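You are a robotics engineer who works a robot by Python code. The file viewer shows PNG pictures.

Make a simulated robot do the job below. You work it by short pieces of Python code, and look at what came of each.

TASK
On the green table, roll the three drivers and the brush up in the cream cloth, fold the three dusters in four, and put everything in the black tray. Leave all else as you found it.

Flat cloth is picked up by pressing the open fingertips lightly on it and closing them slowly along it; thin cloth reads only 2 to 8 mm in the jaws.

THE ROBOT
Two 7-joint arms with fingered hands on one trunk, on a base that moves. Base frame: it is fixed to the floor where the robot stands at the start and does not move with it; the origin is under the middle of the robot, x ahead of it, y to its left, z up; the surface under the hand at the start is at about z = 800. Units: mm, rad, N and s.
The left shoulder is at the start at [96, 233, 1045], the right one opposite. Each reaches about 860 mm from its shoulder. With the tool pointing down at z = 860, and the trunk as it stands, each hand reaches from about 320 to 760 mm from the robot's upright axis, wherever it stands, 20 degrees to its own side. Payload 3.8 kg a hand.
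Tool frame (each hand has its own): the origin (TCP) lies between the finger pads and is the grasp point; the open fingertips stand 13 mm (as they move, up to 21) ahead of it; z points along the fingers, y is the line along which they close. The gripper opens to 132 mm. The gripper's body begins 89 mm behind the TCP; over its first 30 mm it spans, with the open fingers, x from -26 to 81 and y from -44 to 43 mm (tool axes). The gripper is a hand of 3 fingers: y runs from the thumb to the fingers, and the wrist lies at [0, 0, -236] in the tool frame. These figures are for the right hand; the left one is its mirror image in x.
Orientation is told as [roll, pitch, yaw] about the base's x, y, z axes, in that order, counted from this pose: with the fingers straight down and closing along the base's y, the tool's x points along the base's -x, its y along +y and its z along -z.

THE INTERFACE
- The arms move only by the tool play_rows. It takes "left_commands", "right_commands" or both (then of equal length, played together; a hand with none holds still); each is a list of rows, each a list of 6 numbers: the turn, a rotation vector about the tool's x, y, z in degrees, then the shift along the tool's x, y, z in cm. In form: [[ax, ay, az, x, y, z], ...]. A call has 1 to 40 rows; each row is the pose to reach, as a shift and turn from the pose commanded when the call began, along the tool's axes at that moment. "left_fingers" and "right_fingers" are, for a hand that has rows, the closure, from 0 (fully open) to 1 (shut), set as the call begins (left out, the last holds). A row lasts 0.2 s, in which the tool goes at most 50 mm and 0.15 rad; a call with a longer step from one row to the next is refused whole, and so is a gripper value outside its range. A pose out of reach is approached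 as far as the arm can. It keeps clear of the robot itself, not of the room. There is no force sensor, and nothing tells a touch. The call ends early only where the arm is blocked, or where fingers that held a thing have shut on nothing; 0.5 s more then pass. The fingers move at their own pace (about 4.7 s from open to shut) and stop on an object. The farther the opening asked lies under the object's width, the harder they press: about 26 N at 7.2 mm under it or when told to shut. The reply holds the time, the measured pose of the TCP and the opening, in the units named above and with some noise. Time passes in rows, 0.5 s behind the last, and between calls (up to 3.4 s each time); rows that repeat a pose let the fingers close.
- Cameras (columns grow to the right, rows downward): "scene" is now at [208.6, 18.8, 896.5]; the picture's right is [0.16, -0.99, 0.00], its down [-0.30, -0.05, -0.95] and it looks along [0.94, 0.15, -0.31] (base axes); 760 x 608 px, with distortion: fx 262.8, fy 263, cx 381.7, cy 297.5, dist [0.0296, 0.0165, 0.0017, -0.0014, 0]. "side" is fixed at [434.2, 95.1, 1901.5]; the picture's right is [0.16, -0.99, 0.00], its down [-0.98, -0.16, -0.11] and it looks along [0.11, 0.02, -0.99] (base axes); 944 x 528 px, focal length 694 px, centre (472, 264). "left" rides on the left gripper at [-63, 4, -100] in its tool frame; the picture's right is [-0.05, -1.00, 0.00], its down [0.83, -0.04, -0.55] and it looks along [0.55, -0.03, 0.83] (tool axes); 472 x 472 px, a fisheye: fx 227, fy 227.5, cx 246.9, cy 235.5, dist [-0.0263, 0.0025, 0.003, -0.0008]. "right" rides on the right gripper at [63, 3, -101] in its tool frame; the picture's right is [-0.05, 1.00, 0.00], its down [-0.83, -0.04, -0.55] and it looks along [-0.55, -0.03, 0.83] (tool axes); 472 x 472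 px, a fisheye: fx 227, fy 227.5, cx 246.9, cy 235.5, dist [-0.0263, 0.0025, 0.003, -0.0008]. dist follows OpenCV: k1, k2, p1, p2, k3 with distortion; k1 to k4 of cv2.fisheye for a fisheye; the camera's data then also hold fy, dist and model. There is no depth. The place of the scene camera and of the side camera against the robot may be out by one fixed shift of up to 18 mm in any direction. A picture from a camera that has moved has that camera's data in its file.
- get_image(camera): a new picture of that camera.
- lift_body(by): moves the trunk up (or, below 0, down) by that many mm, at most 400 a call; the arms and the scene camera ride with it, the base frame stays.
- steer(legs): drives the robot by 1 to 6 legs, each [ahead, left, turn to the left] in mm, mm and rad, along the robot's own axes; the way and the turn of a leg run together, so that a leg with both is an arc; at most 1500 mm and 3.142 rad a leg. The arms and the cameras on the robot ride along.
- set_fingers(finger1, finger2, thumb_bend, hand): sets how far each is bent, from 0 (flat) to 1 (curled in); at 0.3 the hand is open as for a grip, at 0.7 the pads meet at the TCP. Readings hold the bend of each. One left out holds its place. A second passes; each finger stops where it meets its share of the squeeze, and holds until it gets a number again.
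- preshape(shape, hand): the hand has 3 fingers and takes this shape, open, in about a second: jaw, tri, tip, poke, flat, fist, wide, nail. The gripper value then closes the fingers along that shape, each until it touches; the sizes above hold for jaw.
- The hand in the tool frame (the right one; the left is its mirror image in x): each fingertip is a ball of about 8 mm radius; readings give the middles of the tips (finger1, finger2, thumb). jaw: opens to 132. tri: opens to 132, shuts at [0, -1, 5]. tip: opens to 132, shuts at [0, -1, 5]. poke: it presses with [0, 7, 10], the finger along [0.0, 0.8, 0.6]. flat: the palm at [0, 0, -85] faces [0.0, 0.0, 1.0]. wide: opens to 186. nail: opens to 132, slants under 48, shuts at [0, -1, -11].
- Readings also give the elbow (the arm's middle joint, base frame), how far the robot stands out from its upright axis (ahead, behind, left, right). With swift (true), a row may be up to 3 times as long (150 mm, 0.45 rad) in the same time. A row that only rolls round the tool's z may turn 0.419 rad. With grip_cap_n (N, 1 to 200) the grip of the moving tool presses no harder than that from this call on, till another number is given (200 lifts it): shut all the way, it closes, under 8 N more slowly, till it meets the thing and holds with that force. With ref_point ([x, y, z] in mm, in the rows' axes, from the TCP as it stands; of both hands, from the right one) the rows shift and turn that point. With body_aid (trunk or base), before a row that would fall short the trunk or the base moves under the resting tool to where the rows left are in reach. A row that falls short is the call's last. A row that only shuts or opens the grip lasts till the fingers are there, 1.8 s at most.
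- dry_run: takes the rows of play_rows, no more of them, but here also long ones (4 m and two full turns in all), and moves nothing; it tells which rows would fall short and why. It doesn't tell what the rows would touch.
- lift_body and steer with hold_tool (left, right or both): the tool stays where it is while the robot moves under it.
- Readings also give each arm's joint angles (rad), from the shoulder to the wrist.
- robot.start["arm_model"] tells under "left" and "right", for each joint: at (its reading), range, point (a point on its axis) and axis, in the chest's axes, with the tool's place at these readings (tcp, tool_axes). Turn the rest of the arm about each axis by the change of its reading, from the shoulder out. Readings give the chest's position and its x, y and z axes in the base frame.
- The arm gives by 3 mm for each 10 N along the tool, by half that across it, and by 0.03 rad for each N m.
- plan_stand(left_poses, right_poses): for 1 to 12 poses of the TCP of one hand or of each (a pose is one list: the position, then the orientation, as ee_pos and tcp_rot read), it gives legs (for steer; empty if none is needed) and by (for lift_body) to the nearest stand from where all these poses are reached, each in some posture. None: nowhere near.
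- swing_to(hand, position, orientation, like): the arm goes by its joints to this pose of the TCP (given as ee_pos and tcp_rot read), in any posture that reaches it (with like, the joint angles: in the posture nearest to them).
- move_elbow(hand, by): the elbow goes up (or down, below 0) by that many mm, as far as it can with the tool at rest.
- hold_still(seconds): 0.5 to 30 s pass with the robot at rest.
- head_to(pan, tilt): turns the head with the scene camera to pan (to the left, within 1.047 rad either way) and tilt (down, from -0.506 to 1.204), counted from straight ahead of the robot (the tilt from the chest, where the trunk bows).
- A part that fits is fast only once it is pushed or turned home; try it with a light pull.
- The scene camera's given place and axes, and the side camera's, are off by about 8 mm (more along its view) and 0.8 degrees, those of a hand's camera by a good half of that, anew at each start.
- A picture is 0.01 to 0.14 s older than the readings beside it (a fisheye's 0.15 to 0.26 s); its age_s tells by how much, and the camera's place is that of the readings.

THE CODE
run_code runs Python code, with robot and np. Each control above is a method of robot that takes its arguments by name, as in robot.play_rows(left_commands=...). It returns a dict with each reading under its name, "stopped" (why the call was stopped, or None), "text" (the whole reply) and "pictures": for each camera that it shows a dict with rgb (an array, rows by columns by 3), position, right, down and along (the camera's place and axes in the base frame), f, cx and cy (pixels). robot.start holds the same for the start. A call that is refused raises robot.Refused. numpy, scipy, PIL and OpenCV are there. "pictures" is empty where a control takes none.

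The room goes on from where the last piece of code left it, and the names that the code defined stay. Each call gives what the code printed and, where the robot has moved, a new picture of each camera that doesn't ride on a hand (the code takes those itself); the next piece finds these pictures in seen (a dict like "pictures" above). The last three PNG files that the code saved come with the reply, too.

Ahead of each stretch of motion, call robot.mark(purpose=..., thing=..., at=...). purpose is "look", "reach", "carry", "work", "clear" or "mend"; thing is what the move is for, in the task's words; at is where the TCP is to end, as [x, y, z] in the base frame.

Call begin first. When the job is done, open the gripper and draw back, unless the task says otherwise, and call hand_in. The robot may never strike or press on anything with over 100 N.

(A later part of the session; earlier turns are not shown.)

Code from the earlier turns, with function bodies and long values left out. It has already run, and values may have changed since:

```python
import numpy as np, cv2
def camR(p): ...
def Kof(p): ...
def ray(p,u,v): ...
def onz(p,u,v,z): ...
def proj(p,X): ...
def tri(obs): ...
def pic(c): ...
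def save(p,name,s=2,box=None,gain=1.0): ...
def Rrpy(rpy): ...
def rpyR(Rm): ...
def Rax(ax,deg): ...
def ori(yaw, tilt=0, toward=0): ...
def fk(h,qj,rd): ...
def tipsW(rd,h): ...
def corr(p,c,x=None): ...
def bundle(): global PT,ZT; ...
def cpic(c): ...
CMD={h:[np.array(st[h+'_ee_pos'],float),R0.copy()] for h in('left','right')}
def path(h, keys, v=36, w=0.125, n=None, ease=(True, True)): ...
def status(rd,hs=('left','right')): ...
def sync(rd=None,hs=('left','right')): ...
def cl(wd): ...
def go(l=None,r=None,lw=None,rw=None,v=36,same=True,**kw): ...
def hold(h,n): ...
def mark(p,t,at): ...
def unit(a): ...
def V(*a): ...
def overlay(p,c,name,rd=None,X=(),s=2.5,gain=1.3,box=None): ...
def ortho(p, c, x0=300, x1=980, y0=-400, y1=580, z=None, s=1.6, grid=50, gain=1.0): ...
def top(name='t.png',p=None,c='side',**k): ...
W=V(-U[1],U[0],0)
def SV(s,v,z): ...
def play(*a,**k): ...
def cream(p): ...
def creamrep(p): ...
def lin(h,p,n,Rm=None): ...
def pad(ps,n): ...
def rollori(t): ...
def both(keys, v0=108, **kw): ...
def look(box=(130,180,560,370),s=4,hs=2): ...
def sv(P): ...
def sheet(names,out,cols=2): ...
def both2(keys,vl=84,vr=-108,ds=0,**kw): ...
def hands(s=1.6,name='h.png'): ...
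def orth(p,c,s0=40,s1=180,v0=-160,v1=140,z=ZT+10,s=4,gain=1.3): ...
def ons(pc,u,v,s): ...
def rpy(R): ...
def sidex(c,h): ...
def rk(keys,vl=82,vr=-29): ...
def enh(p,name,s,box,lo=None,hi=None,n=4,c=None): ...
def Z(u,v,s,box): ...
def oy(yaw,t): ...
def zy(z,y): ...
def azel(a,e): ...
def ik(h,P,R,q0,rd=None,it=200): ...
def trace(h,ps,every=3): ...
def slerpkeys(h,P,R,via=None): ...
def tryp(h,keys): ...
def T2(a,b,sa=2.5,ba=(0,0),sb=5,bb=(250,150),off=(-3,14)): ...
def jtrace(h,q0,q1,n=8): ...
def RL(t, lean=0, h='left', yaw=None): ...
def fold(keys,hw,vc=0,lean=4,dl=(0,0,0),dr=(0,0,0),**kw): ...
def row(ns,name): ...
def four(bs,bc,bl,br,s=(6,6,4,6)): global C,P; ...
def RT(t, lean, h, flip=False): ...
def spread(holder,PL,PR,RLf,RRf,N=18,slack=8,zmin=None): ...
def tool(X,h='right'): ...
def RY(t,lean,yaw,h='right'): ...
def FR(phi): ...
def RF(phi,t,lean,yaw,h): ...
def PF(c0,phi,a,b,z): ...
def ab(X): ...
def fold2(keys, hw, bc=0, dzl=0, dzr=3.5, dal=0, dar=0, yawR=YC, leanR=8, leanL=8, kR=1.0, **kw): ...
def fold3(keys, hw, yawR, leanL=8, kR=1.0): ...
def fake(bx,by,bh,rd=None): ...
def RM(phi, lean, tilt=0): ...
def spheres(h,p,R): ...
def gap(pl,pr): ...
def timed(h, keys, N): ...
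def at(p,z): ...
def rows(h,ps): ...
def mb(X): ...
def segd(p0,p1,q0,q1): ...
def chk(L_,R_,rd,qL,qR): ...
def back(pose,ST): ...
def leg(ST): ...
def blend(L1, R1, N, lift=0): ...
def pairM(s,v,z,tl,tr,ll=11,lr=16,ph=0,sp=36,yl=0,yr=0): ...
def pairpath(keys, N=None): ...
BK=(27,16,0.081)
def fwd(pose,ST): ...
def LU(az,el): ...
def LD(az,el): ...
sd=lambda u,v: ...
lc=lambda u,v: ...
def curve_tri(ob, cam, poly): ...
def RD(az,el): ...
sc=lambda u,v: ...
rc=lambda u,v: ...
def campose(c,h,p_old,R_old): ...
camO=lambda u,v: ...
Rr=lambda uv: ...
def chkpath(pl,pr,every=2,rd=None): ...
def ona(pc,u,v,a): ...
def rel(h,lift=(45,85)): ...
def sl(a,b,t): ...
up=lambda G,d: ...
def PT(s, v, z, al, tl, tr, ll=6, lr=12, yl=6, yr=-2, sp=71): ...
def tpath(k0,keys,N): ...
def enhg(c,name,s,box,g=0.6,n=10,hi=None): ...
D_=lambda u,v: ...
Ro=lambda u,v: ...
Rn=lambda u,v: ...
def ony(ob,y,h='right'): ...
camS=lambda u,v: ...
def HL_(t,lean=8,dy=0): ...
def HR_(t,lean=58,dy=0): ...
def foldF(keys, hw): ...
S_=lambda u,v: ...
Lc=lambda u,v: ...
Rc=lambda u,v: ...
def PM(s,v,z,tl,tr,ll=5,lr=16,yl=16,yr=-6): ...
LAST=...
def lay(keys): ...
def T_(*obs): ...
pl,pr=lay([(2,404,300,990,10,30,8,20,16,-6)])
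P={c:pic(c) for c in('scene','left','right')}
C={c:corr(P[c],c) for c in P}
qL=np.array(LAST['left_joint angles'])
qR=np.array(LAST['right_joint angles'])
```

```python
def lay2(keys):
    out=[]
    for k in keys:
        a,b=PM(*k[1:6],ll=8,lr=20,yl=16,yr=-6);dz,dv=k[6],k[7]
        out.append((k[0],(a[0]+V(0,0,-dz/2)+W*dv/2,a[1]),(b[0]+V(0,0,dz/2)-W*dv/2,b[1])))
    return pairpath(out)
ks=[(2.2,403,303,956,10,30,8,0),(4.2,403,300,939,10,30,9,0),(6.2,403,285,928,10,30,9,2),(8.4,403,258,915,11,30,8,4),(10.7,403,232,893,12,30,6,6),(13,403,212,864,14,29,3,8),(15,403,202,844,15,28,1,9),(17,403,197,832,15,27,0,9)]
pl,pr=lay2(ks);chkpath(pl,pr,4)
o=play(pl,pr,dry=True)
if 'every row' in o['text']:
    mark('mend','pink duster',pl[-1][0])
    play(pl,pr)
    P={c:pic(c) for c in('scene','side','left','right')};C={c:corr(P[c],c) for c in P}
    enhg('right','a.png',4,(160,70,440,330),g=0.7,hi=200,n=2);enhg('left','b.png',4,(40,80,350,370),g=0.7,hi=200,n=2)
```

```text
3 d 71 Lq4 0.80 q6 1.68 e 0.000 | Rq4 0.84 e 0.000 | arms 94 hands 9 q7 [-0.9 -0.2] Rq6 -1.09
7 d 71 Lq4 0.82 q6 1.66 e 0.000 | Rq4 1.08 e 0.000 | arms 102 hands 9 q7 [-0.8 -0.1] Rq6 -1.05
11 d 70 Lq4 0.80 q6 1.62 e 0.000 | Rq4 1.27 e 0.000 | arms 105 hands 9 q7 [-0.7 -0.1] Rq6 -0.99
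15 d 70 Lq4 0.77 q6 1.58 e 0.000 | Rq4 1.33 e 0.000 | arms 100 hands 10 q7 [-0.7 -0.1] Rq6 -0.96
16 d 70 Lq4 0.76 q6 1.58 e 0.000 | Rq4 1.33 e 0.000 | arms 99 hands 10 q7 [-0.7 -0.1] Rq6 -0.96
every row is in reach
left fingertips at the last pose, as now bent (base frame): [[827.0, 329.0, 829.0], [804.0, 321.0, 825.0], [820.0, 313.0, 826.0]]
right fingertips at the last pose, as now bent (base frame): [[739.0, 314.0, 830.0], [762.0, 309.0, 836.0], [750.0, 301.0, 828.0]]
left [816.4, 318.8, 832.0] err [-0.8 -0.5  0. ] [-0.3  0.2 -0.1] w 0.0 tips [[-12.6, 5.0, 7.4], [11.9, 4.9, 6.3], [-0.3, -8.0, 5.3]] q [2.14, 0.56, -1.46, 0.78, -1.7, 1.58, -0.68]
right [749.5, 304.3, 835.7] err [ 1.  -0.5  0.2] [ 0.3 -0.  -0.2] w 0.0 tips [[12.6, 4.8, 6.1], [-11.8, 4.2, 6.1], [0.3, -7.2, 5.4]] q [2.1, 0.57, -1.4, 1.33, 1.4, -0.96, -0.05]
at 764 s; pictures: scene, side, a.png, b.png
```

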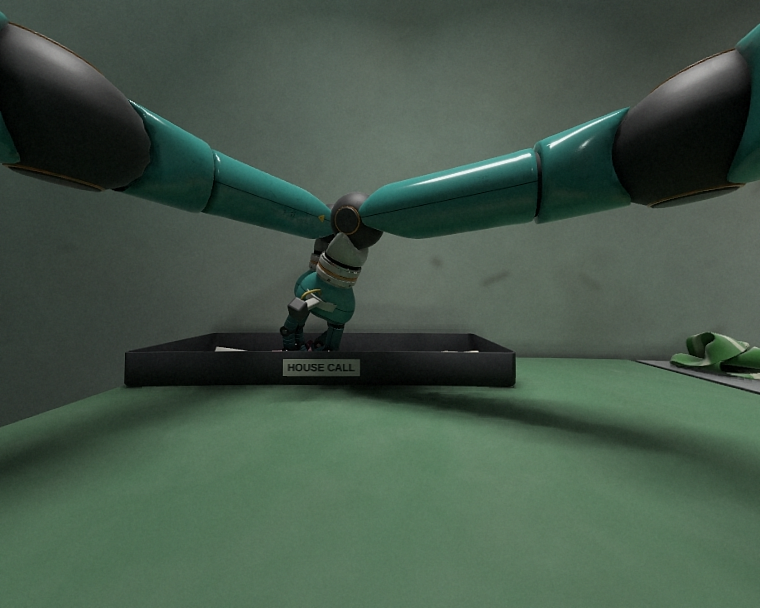

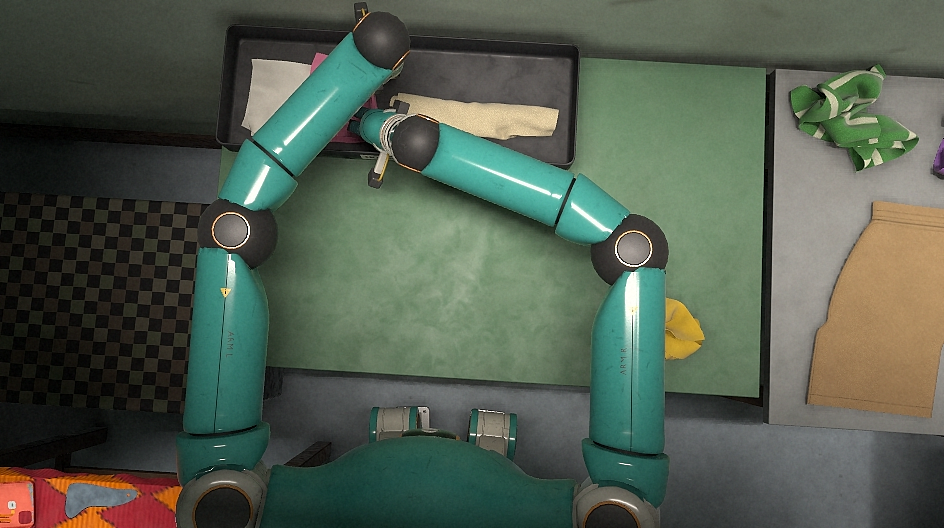

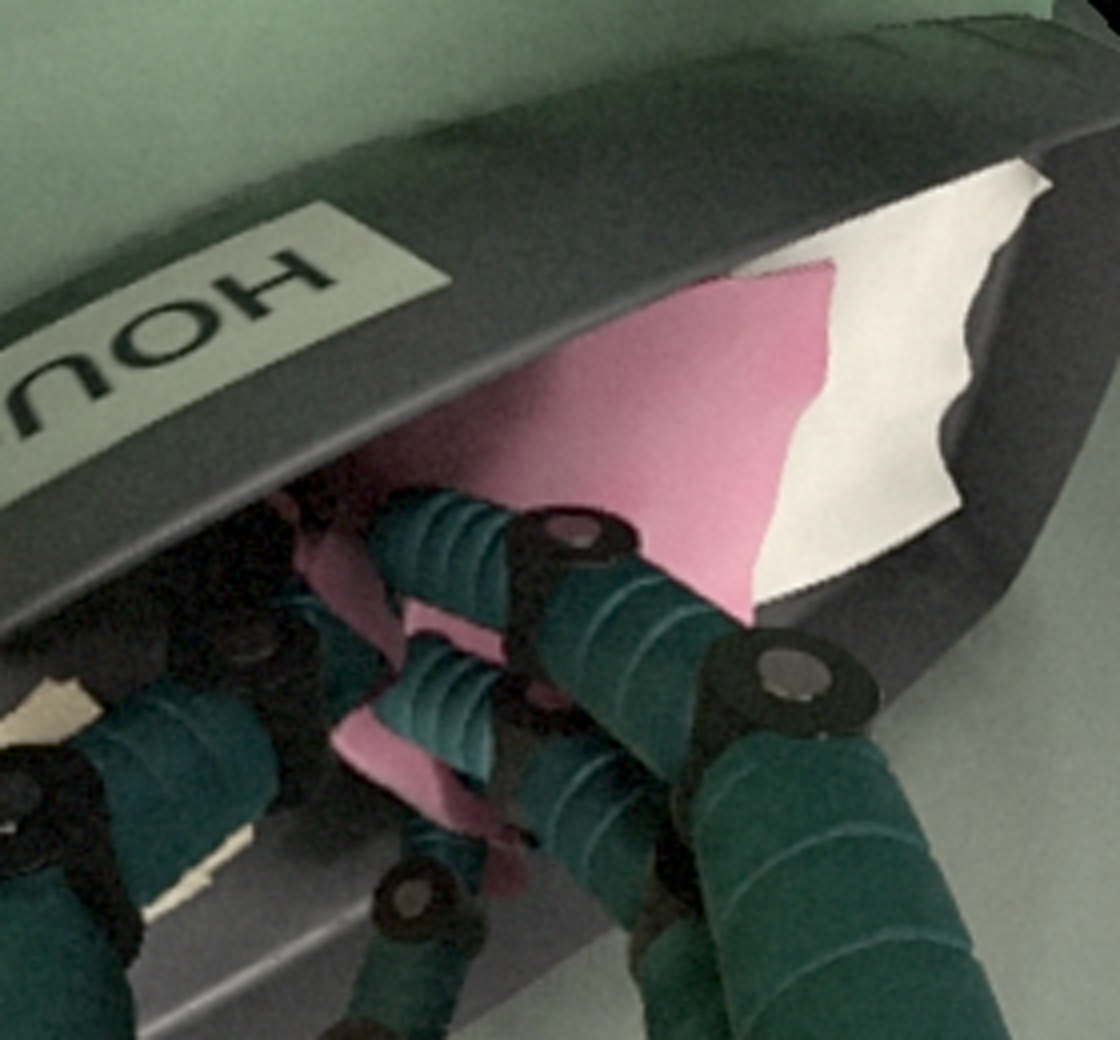

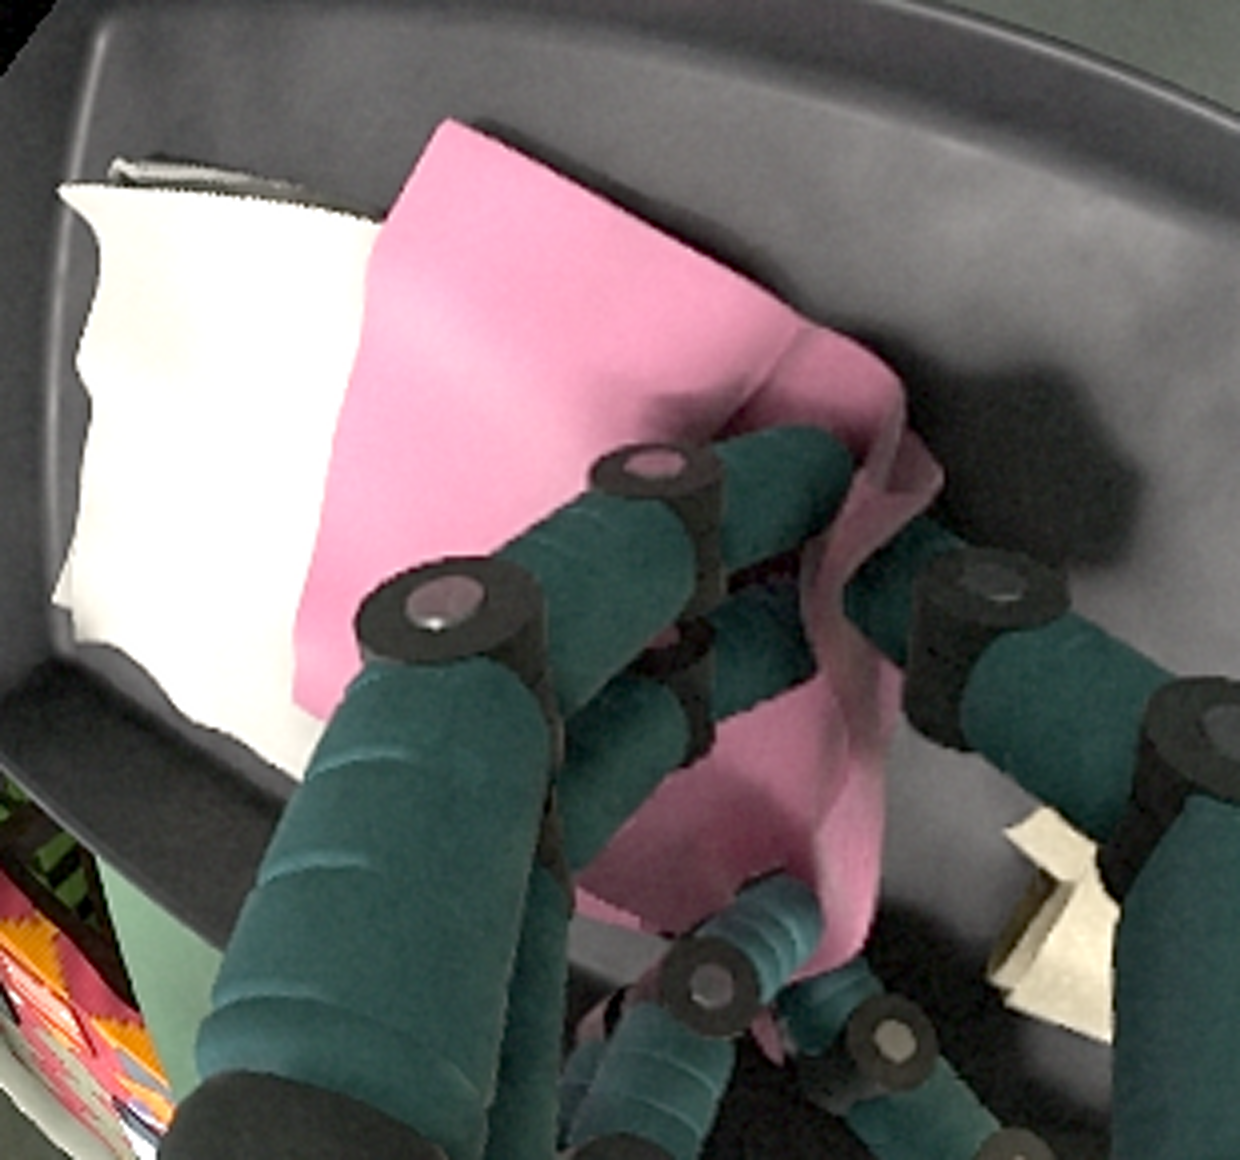

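```python
ks=[(1.5,403,196,832,15,27,0,9),(4.5,403,188,833,15,26,0,9),(6.5,404,174,834,14,22,3,6),(8.5,405,158,839,13,19,9,0),(10.5,405,144,856,12,21,8,-3),(14,392,120,945,10,25,0,0)]
pl,pr=lay2(ks);chkpath(pl,pr,3)
o=play(pl,pr,dry=True)
if 'every row' in o['text']:
    mark('clear','pink duster',pl[-1][0])
    play(pl,pr,lw=22,rw=22)
    P={c:pic(c) for c in('scene','side','left','right')};C={c:corr(P[c],c) for c in P}
    enh(P['right'],'a.png',7,(200,60,400,230),n=4,c='right');enh(P['left'],'b.png',7,(60,80,270,250),n=4,c='left');enh(P['scene'],'c.png',10,(200,325,380,365),n=4,c='scene')
```

```text
2 d 70 Lq4 0.76 q6 1.58 e 0.000 | Rq4 1.34 e 0.000 | arms 99 hands 10 q7 [-0.7 -0.1] Rq6 -0.97
5 d 70 Lq4 0.71 q6 1.58 e 0.000 | Rq4 1.34 e 0.000 | arms 87 hands 10 q7 [-0.7 -0.1] Rq6 -1.02
8 d 71 Lq4 0.60 q6 1.58 e 0.000 | Rq4 1.35 e 0.000 | arms 70 hands 7 q7 [-0.7 -0.1] Rq6 -1.09
11 d 70 Lq4 0.52 q6 1.64 e 0.000 | Rq4 1.44 e 0.000 | arms 81 hands 9 q7 [-0.7 -0.1] Rq6 -1.10
13 d 70 Lq4 0.43 q6 1.72 e 0.000 | Rq4 1.49 e 0.000 | arms 91 hands 10 q7 [-0.8 -0.1] Rq6 -1.16
every row is in reach
left fingertips at the last pose, as now bent (base frame): [[822.0, 247.0, 941.0], [800.0, 239.0, 938.0], [815.0, 230.0, 939.0]]
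right fingertips at the last pose, as now bent (base frame): [[734.0, 241.0, 942.0], [756.0, 236.0, 949.0], [744.0, 227.0, 942.0]]
left [811.7, 236.7, 945.7] err [-0.9 -0.5  0.7] [0.1 0.  0. ] w 23.2 tips [[-12.0, 19.0, 5.4], [11.8, 19.4, 4.8], [0.1, -20.4, 4.4]] q [2.35, 0.36, -1.39, 0.45, -1.63, 1.73, -0.77]
right [743.5, 231.7, 949.4] err [0.3 0.  0.9] [-0.  -0.2 -0.1] w 21.8 tips [[12.6, 18.8, 5.1], [-12.3, 18.8, 5.6], [0.5, -19.7, 4.3]] q [2.24, 0.81, -1.33, 1.5, 1.58, -1.15, -0.11]
at 767 s; pictures: scene, side, a.png, b.png, c.png
```

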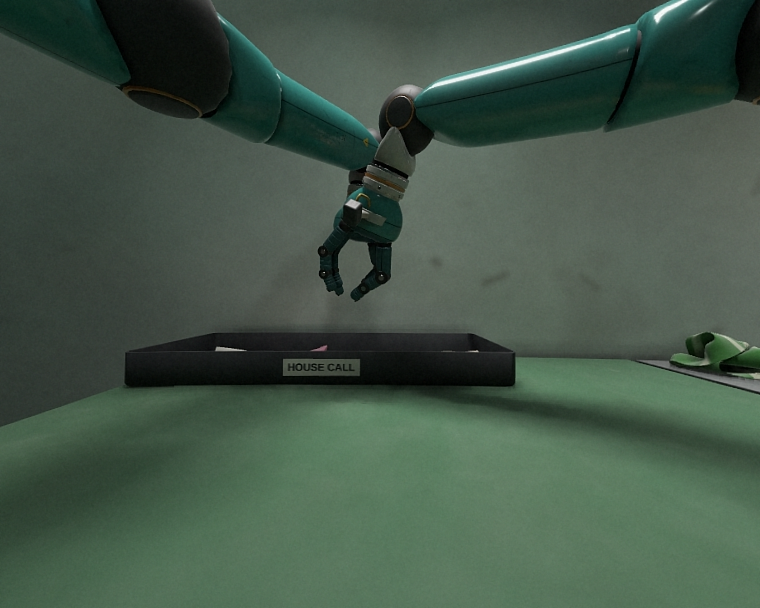

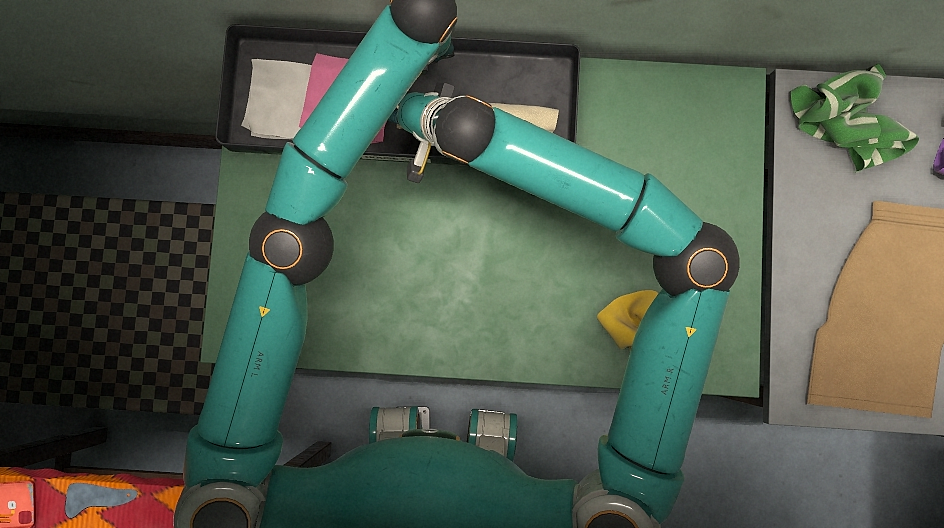

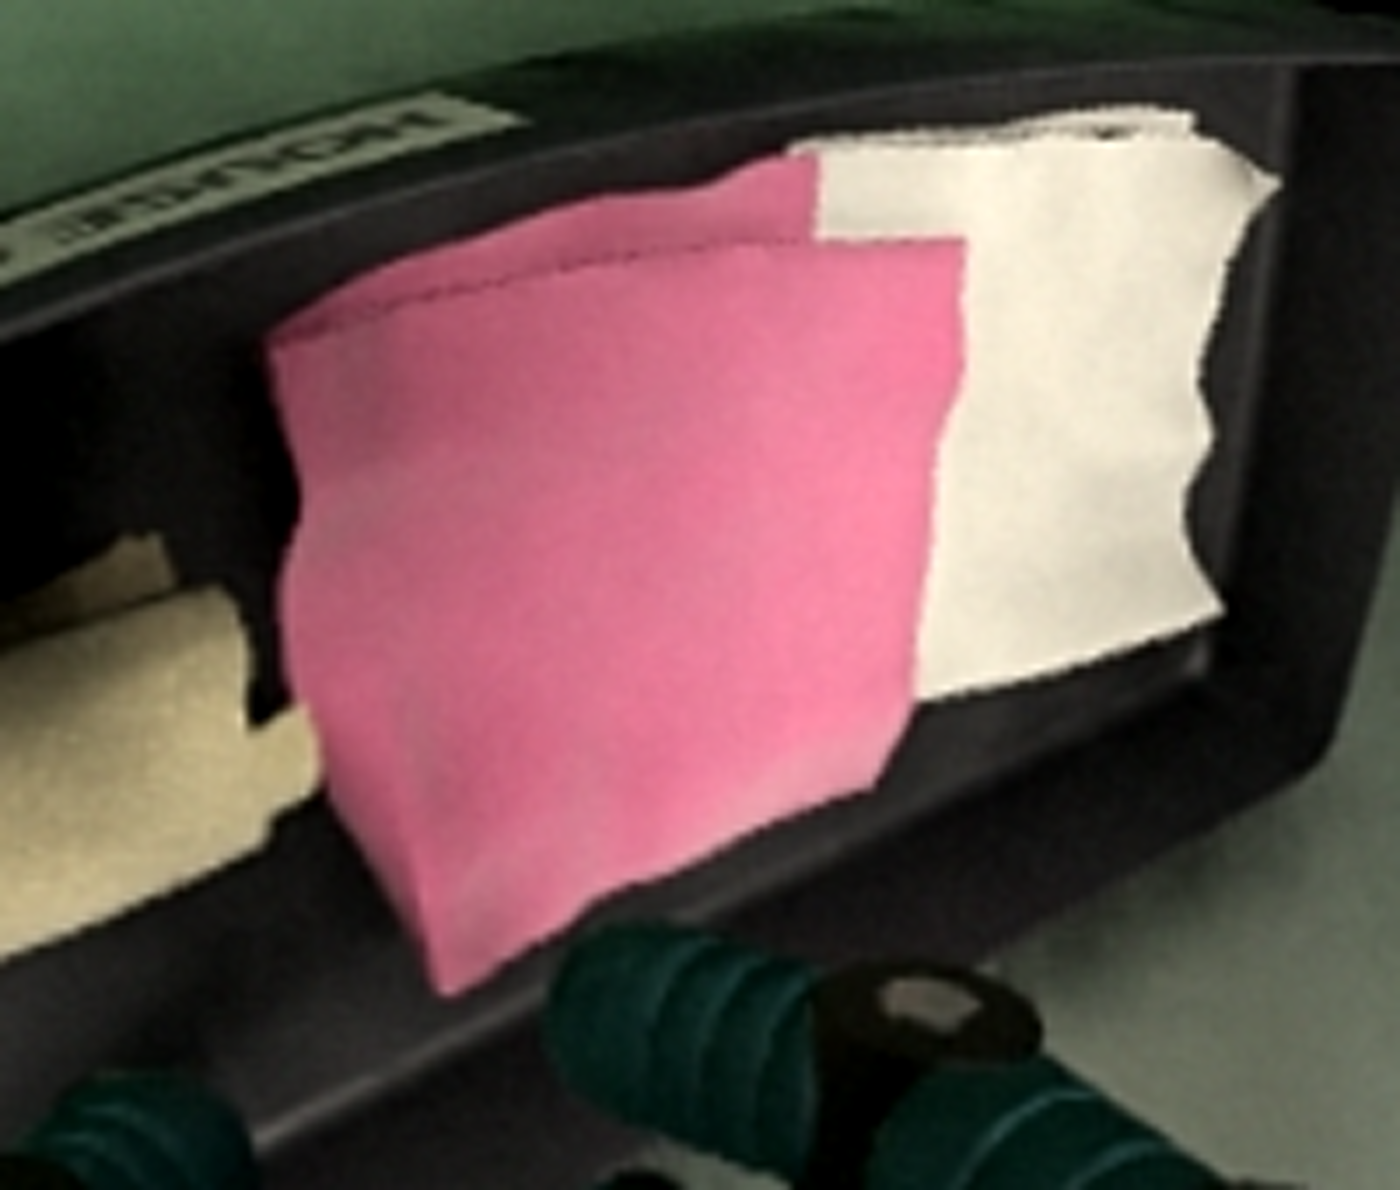

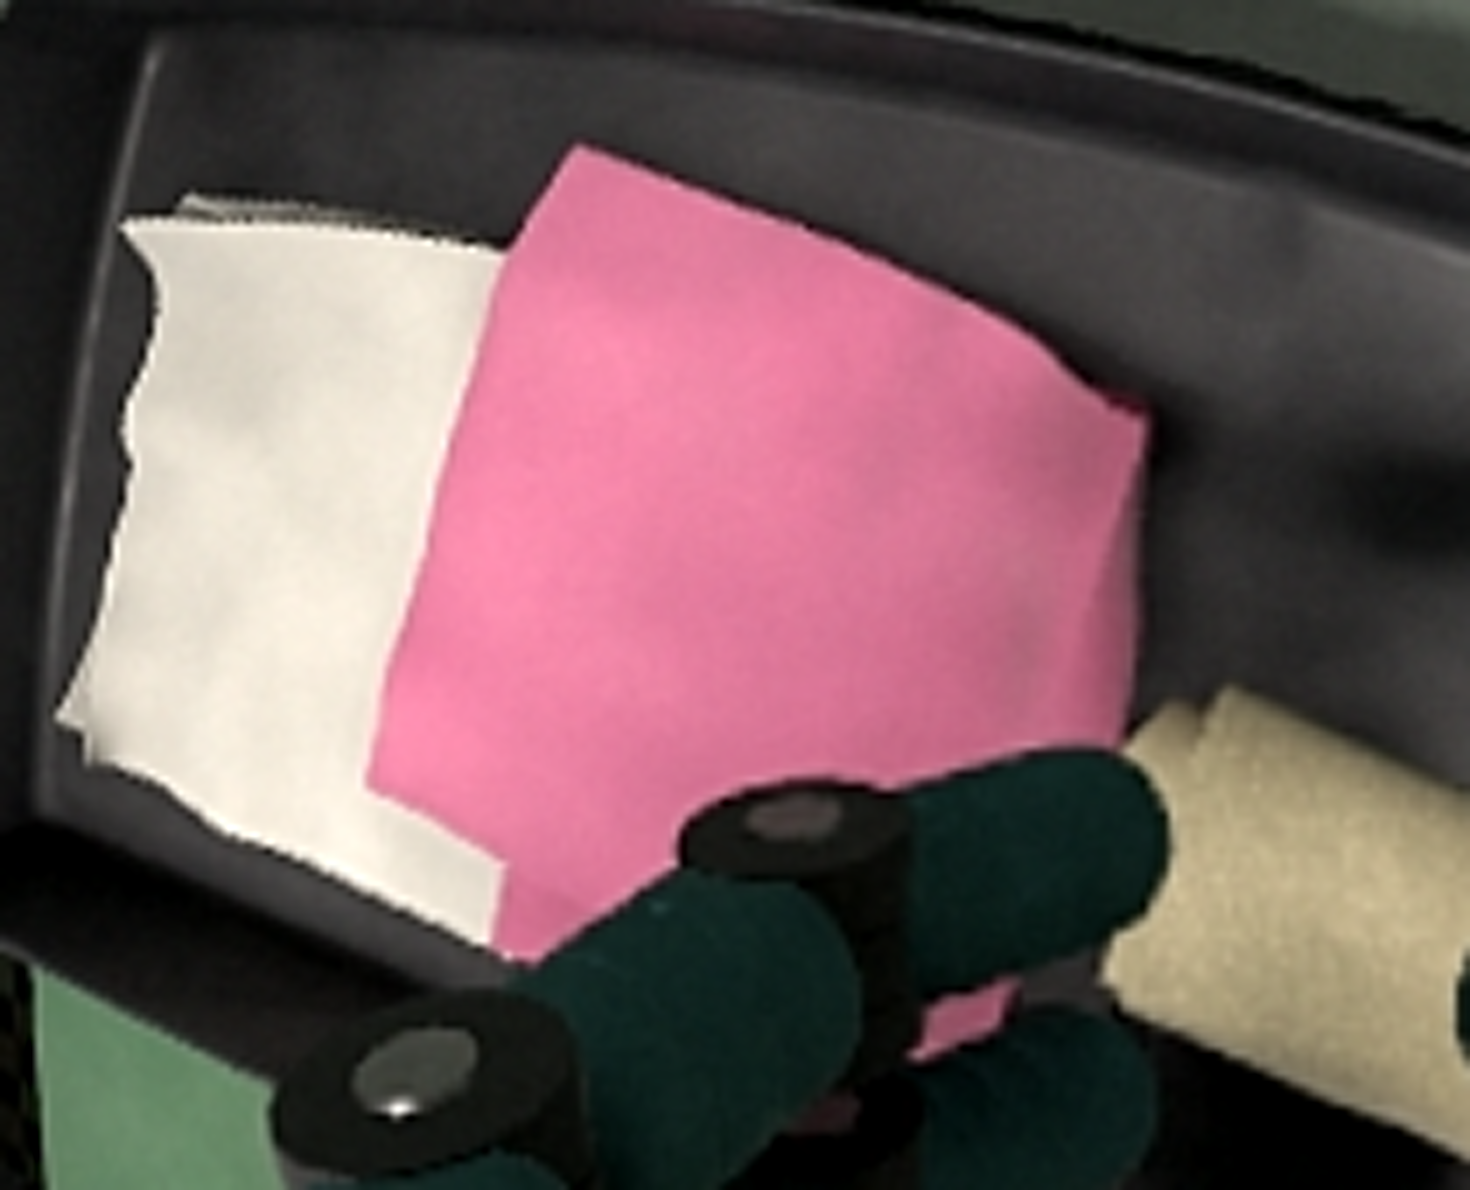

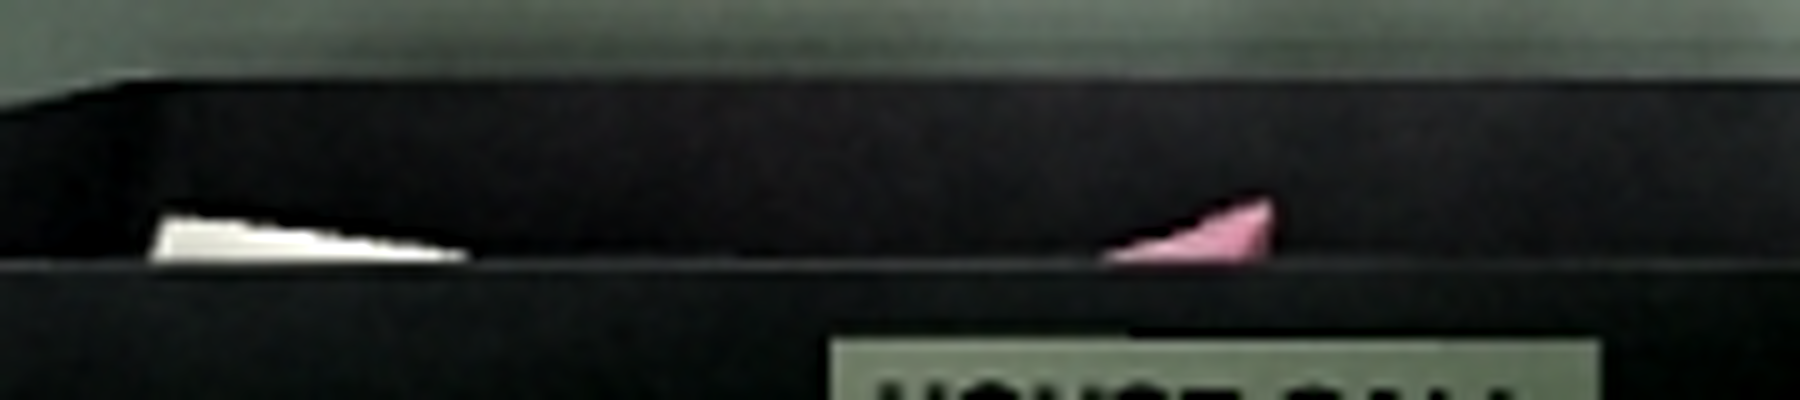

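```python
r_=lambda u,v:(C['right'],200+u/7,60+v/7);l_=lambda u,v:(C['left'],60+u/7,80+v/7)
print('top near',T_(r_(966,240),l_(367,785)))
print('top far',T_(r_(875,790),l_(578,143)))
print('apex',T_(r_(445,997),l_(1150,415),(C['scene'],327,345)))
print('low corner',sv(onz(*r_(818,153),815)),T_(r_(818,153),l_(492,955)))
print('crease near',sv(onz(*r_(268,345),820)))
print('white',T_(r_(1282,182),l_(55,715)),T_(r_(1224,612),l_(120,228)))
```

```text
top near (array([355.9, 302.2, 823.2]), array([3.3, 3.3]))
top far (array([478.5, 286.2, 823.1]), array([3.9, 3.9]))
apex (array([459.3, 171.1, 840. ]), array([3.3, 3.4, 1.2]))
low corner [337.7 278.5 815. ] (array([334. , 265.6, 825.1]), array([2.8, 2.8]))
crease near [345.1 173.  820. ]
white (array([348.4, 391.3, 832.1]), array([3.4, 3.4])) (array([451.9, 382.4, 840.3]), array([3.6, 3.6]))
at 767 s; pictures: none, as the robot has not moved
```

```python
print(BK,LAST['robot x, y, heading'])
RH=back((V(490,-275,1000),ori(4.5)),BK);LH=back((V(590,260,1050),Rax([1,0,0],-20)@ori(4.5+16)),BK)
print(RH[0],LH[0],CMD['left'][1].round(2),LH[1].round(2))
pr=path('right',[(CMD['right'][0]+V(-25,-60,25),sl(CMD['right'][1],RH[1],0.15)),(RH[0],RH[1])],v=40)
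pl=path('left',[(CMD['left'][0]+V(-8,12,35),CMD['left'][1]),(LH[0],LH[1])],v=30,n=len(pr))
chkpath(pl,pr,2);o=play(pl,pr,dry=True)
```

```text
(27, 16, 0.081) [133.4, 107.4, 0.119]
[ 607.1 -165.8 1000. ] [ 686.7  372.6 1050. ] [[-0.9 -0.3  0.1]
 [-0.3  0.9  0.2]
 [-0.2  0.1 -1. ]] [[-0.9 -0.4  0. ]
 [-0.4  0.9 -0.3]
 [ 0.1 -0.3 -0.9]]
1 d 123 Lq4 0.49 q6 1.78 e 0.000 | Rq4 1.63 e 0.000 | arms 152 hands 48 q7 [-0.8 -0.2] Rq6 -1.28
3 d 215 Lq4 0.75 q6 1.82 e 0.000 | Rq4 1.76 e 0.000 | arms 251 hands 118 q7 [-0.7 -0.3] Rq6 -1.42
5 d 330 Lq4 0.97 q6 1.85 e 0.000 | Rq4 1.85 e 0.000 | arms 377 hands 218 q7 [-0.6 -0.4] Rq6 -1.57
7 d 441 Lq4 1.12 q6 1.85 e 0.000 | Rq4 1.90 e 0.000 | arms 489 hands 329 q7 [-0.6 -0.6] Rq6 -1.71
9 d 524 Lq4 1.18 q6 1.85 e 0.000 | Rq4 1.91 e 0.000 | arms 564 hands 415 q7 [-0.6 -0.7] Rq6 -1.82
10 d 547 Lq4 1.19 q6 1.85 e 0.000 | Rq4 1.91 e 0.000 | arms 585 hands 438 q7 [-0.6 -0.8] Rq6 -1.85
every row is in reach
left fingertips at the last pose, as now bent (base frame): [[690.0, 392.0, 1038.0], [667.0, 384.0, 1041.0], [694.0, 354.0, 1053.0]]
right fingertips at the last pose, as now bent (base frame): [[593.0, -149.0, 995.0], [617.0, -146.0, 995.0], [609.0, -186.0, 996.0]]
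at 767 s; pictures: scene, side
```

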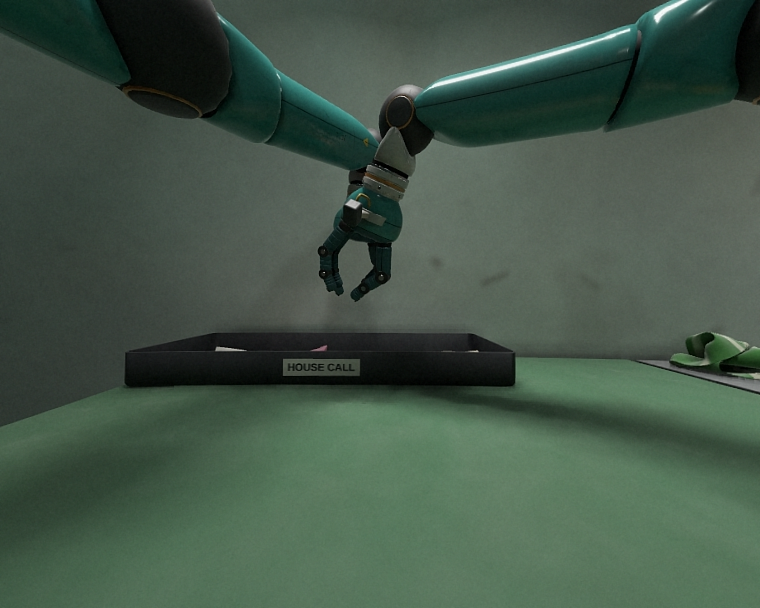

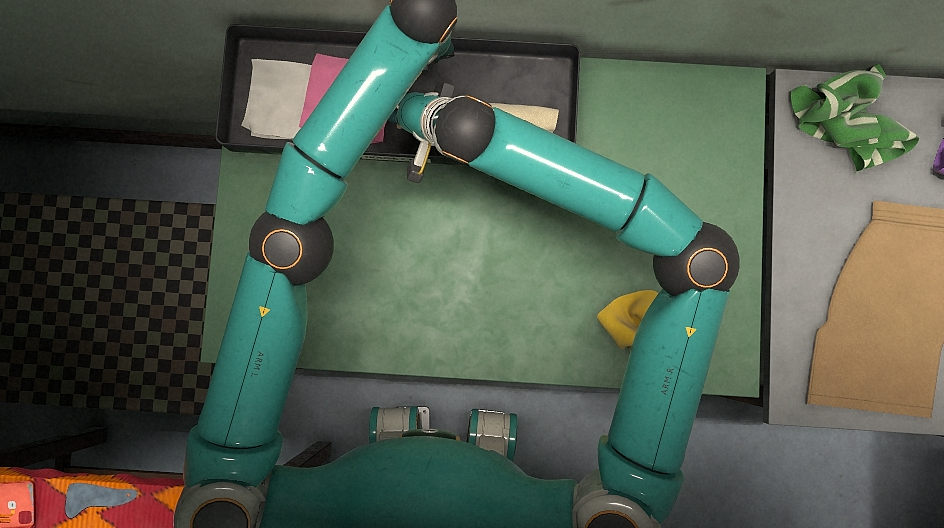

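```python
mark('reach','yellow duster',RH[0])
play(pl,pr,rw=30,lw=26)
mark('reach','yellow duster',[490,-275,1000])
o=robot.steer(legs=[leg(BK)]);LAST=o;sync(LAST);print(LAST['robot x, y, heading'],LAST['stopped']);status(LAST)
P={c:pic(c) for c in('scene','side','left','right')};C={c:corr(P[c],c) for c in P}
enh(P['side'],'a.png',10,(585,275,725,375),n=8,c='side');enh(P['right'],'b.png',3,(0,0,472,472),n=4,c='right');enh(P['scene'],'c.png',8,(480,320,700,430),n=6,c='scene')
```

```text
left [686.1, 373.1, 1050.6] err [-0.6  0.5  0.6] [ 0.2 -0.   0.2] w 26.4 tips [[-12.1, 21.1, 5.1], [12.0, 20.9, 4.8], [-0.1, -21.3, 3.7]] q [2.21, 1.16, -1.04, 1.2, -1.16, 1.85, -0.57]
right [607.1, -166.0, 1000.1] err [-0.  -0.2  0.1] [0.1 0.  0.1] w 29.6 tips [[12.2, 22.9, 4.5], [-11.0, 22.8, 3.9], [0.0, -24.0, 4.0]] q [2.24, 1.68, -1.21, 1.91, 1.99, -1.85, -0.76]
[21.9, 15.3, 0.082] None
left [588.5, 257.9, 1050.0] err [0. 0. 0.] [0. 0. 0.] w 26.4 tips [[-12.1, 21.1, 5.1], [12.0, 20.9, 4.8], [-0.1, -21.3, 3.7]] q [2.21, 1.15, -1.04, 1.2, -1.16, 1.85, -0.57]
right [488.8, -277.3, 1000.0] err [0. 0. 0.] [0. 0. 0.] w 29.6 tips [[12.2, 22.9, 4.5], [-11.0, 22.8, 3.9], [0.0, -24.0, 4.0]] q [2.24, 1.68, -1.22, 1.91, 1.99, -1.85, -0.76]
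at 772 s; pictures: scene, side, a.png, b.png, c.png
```

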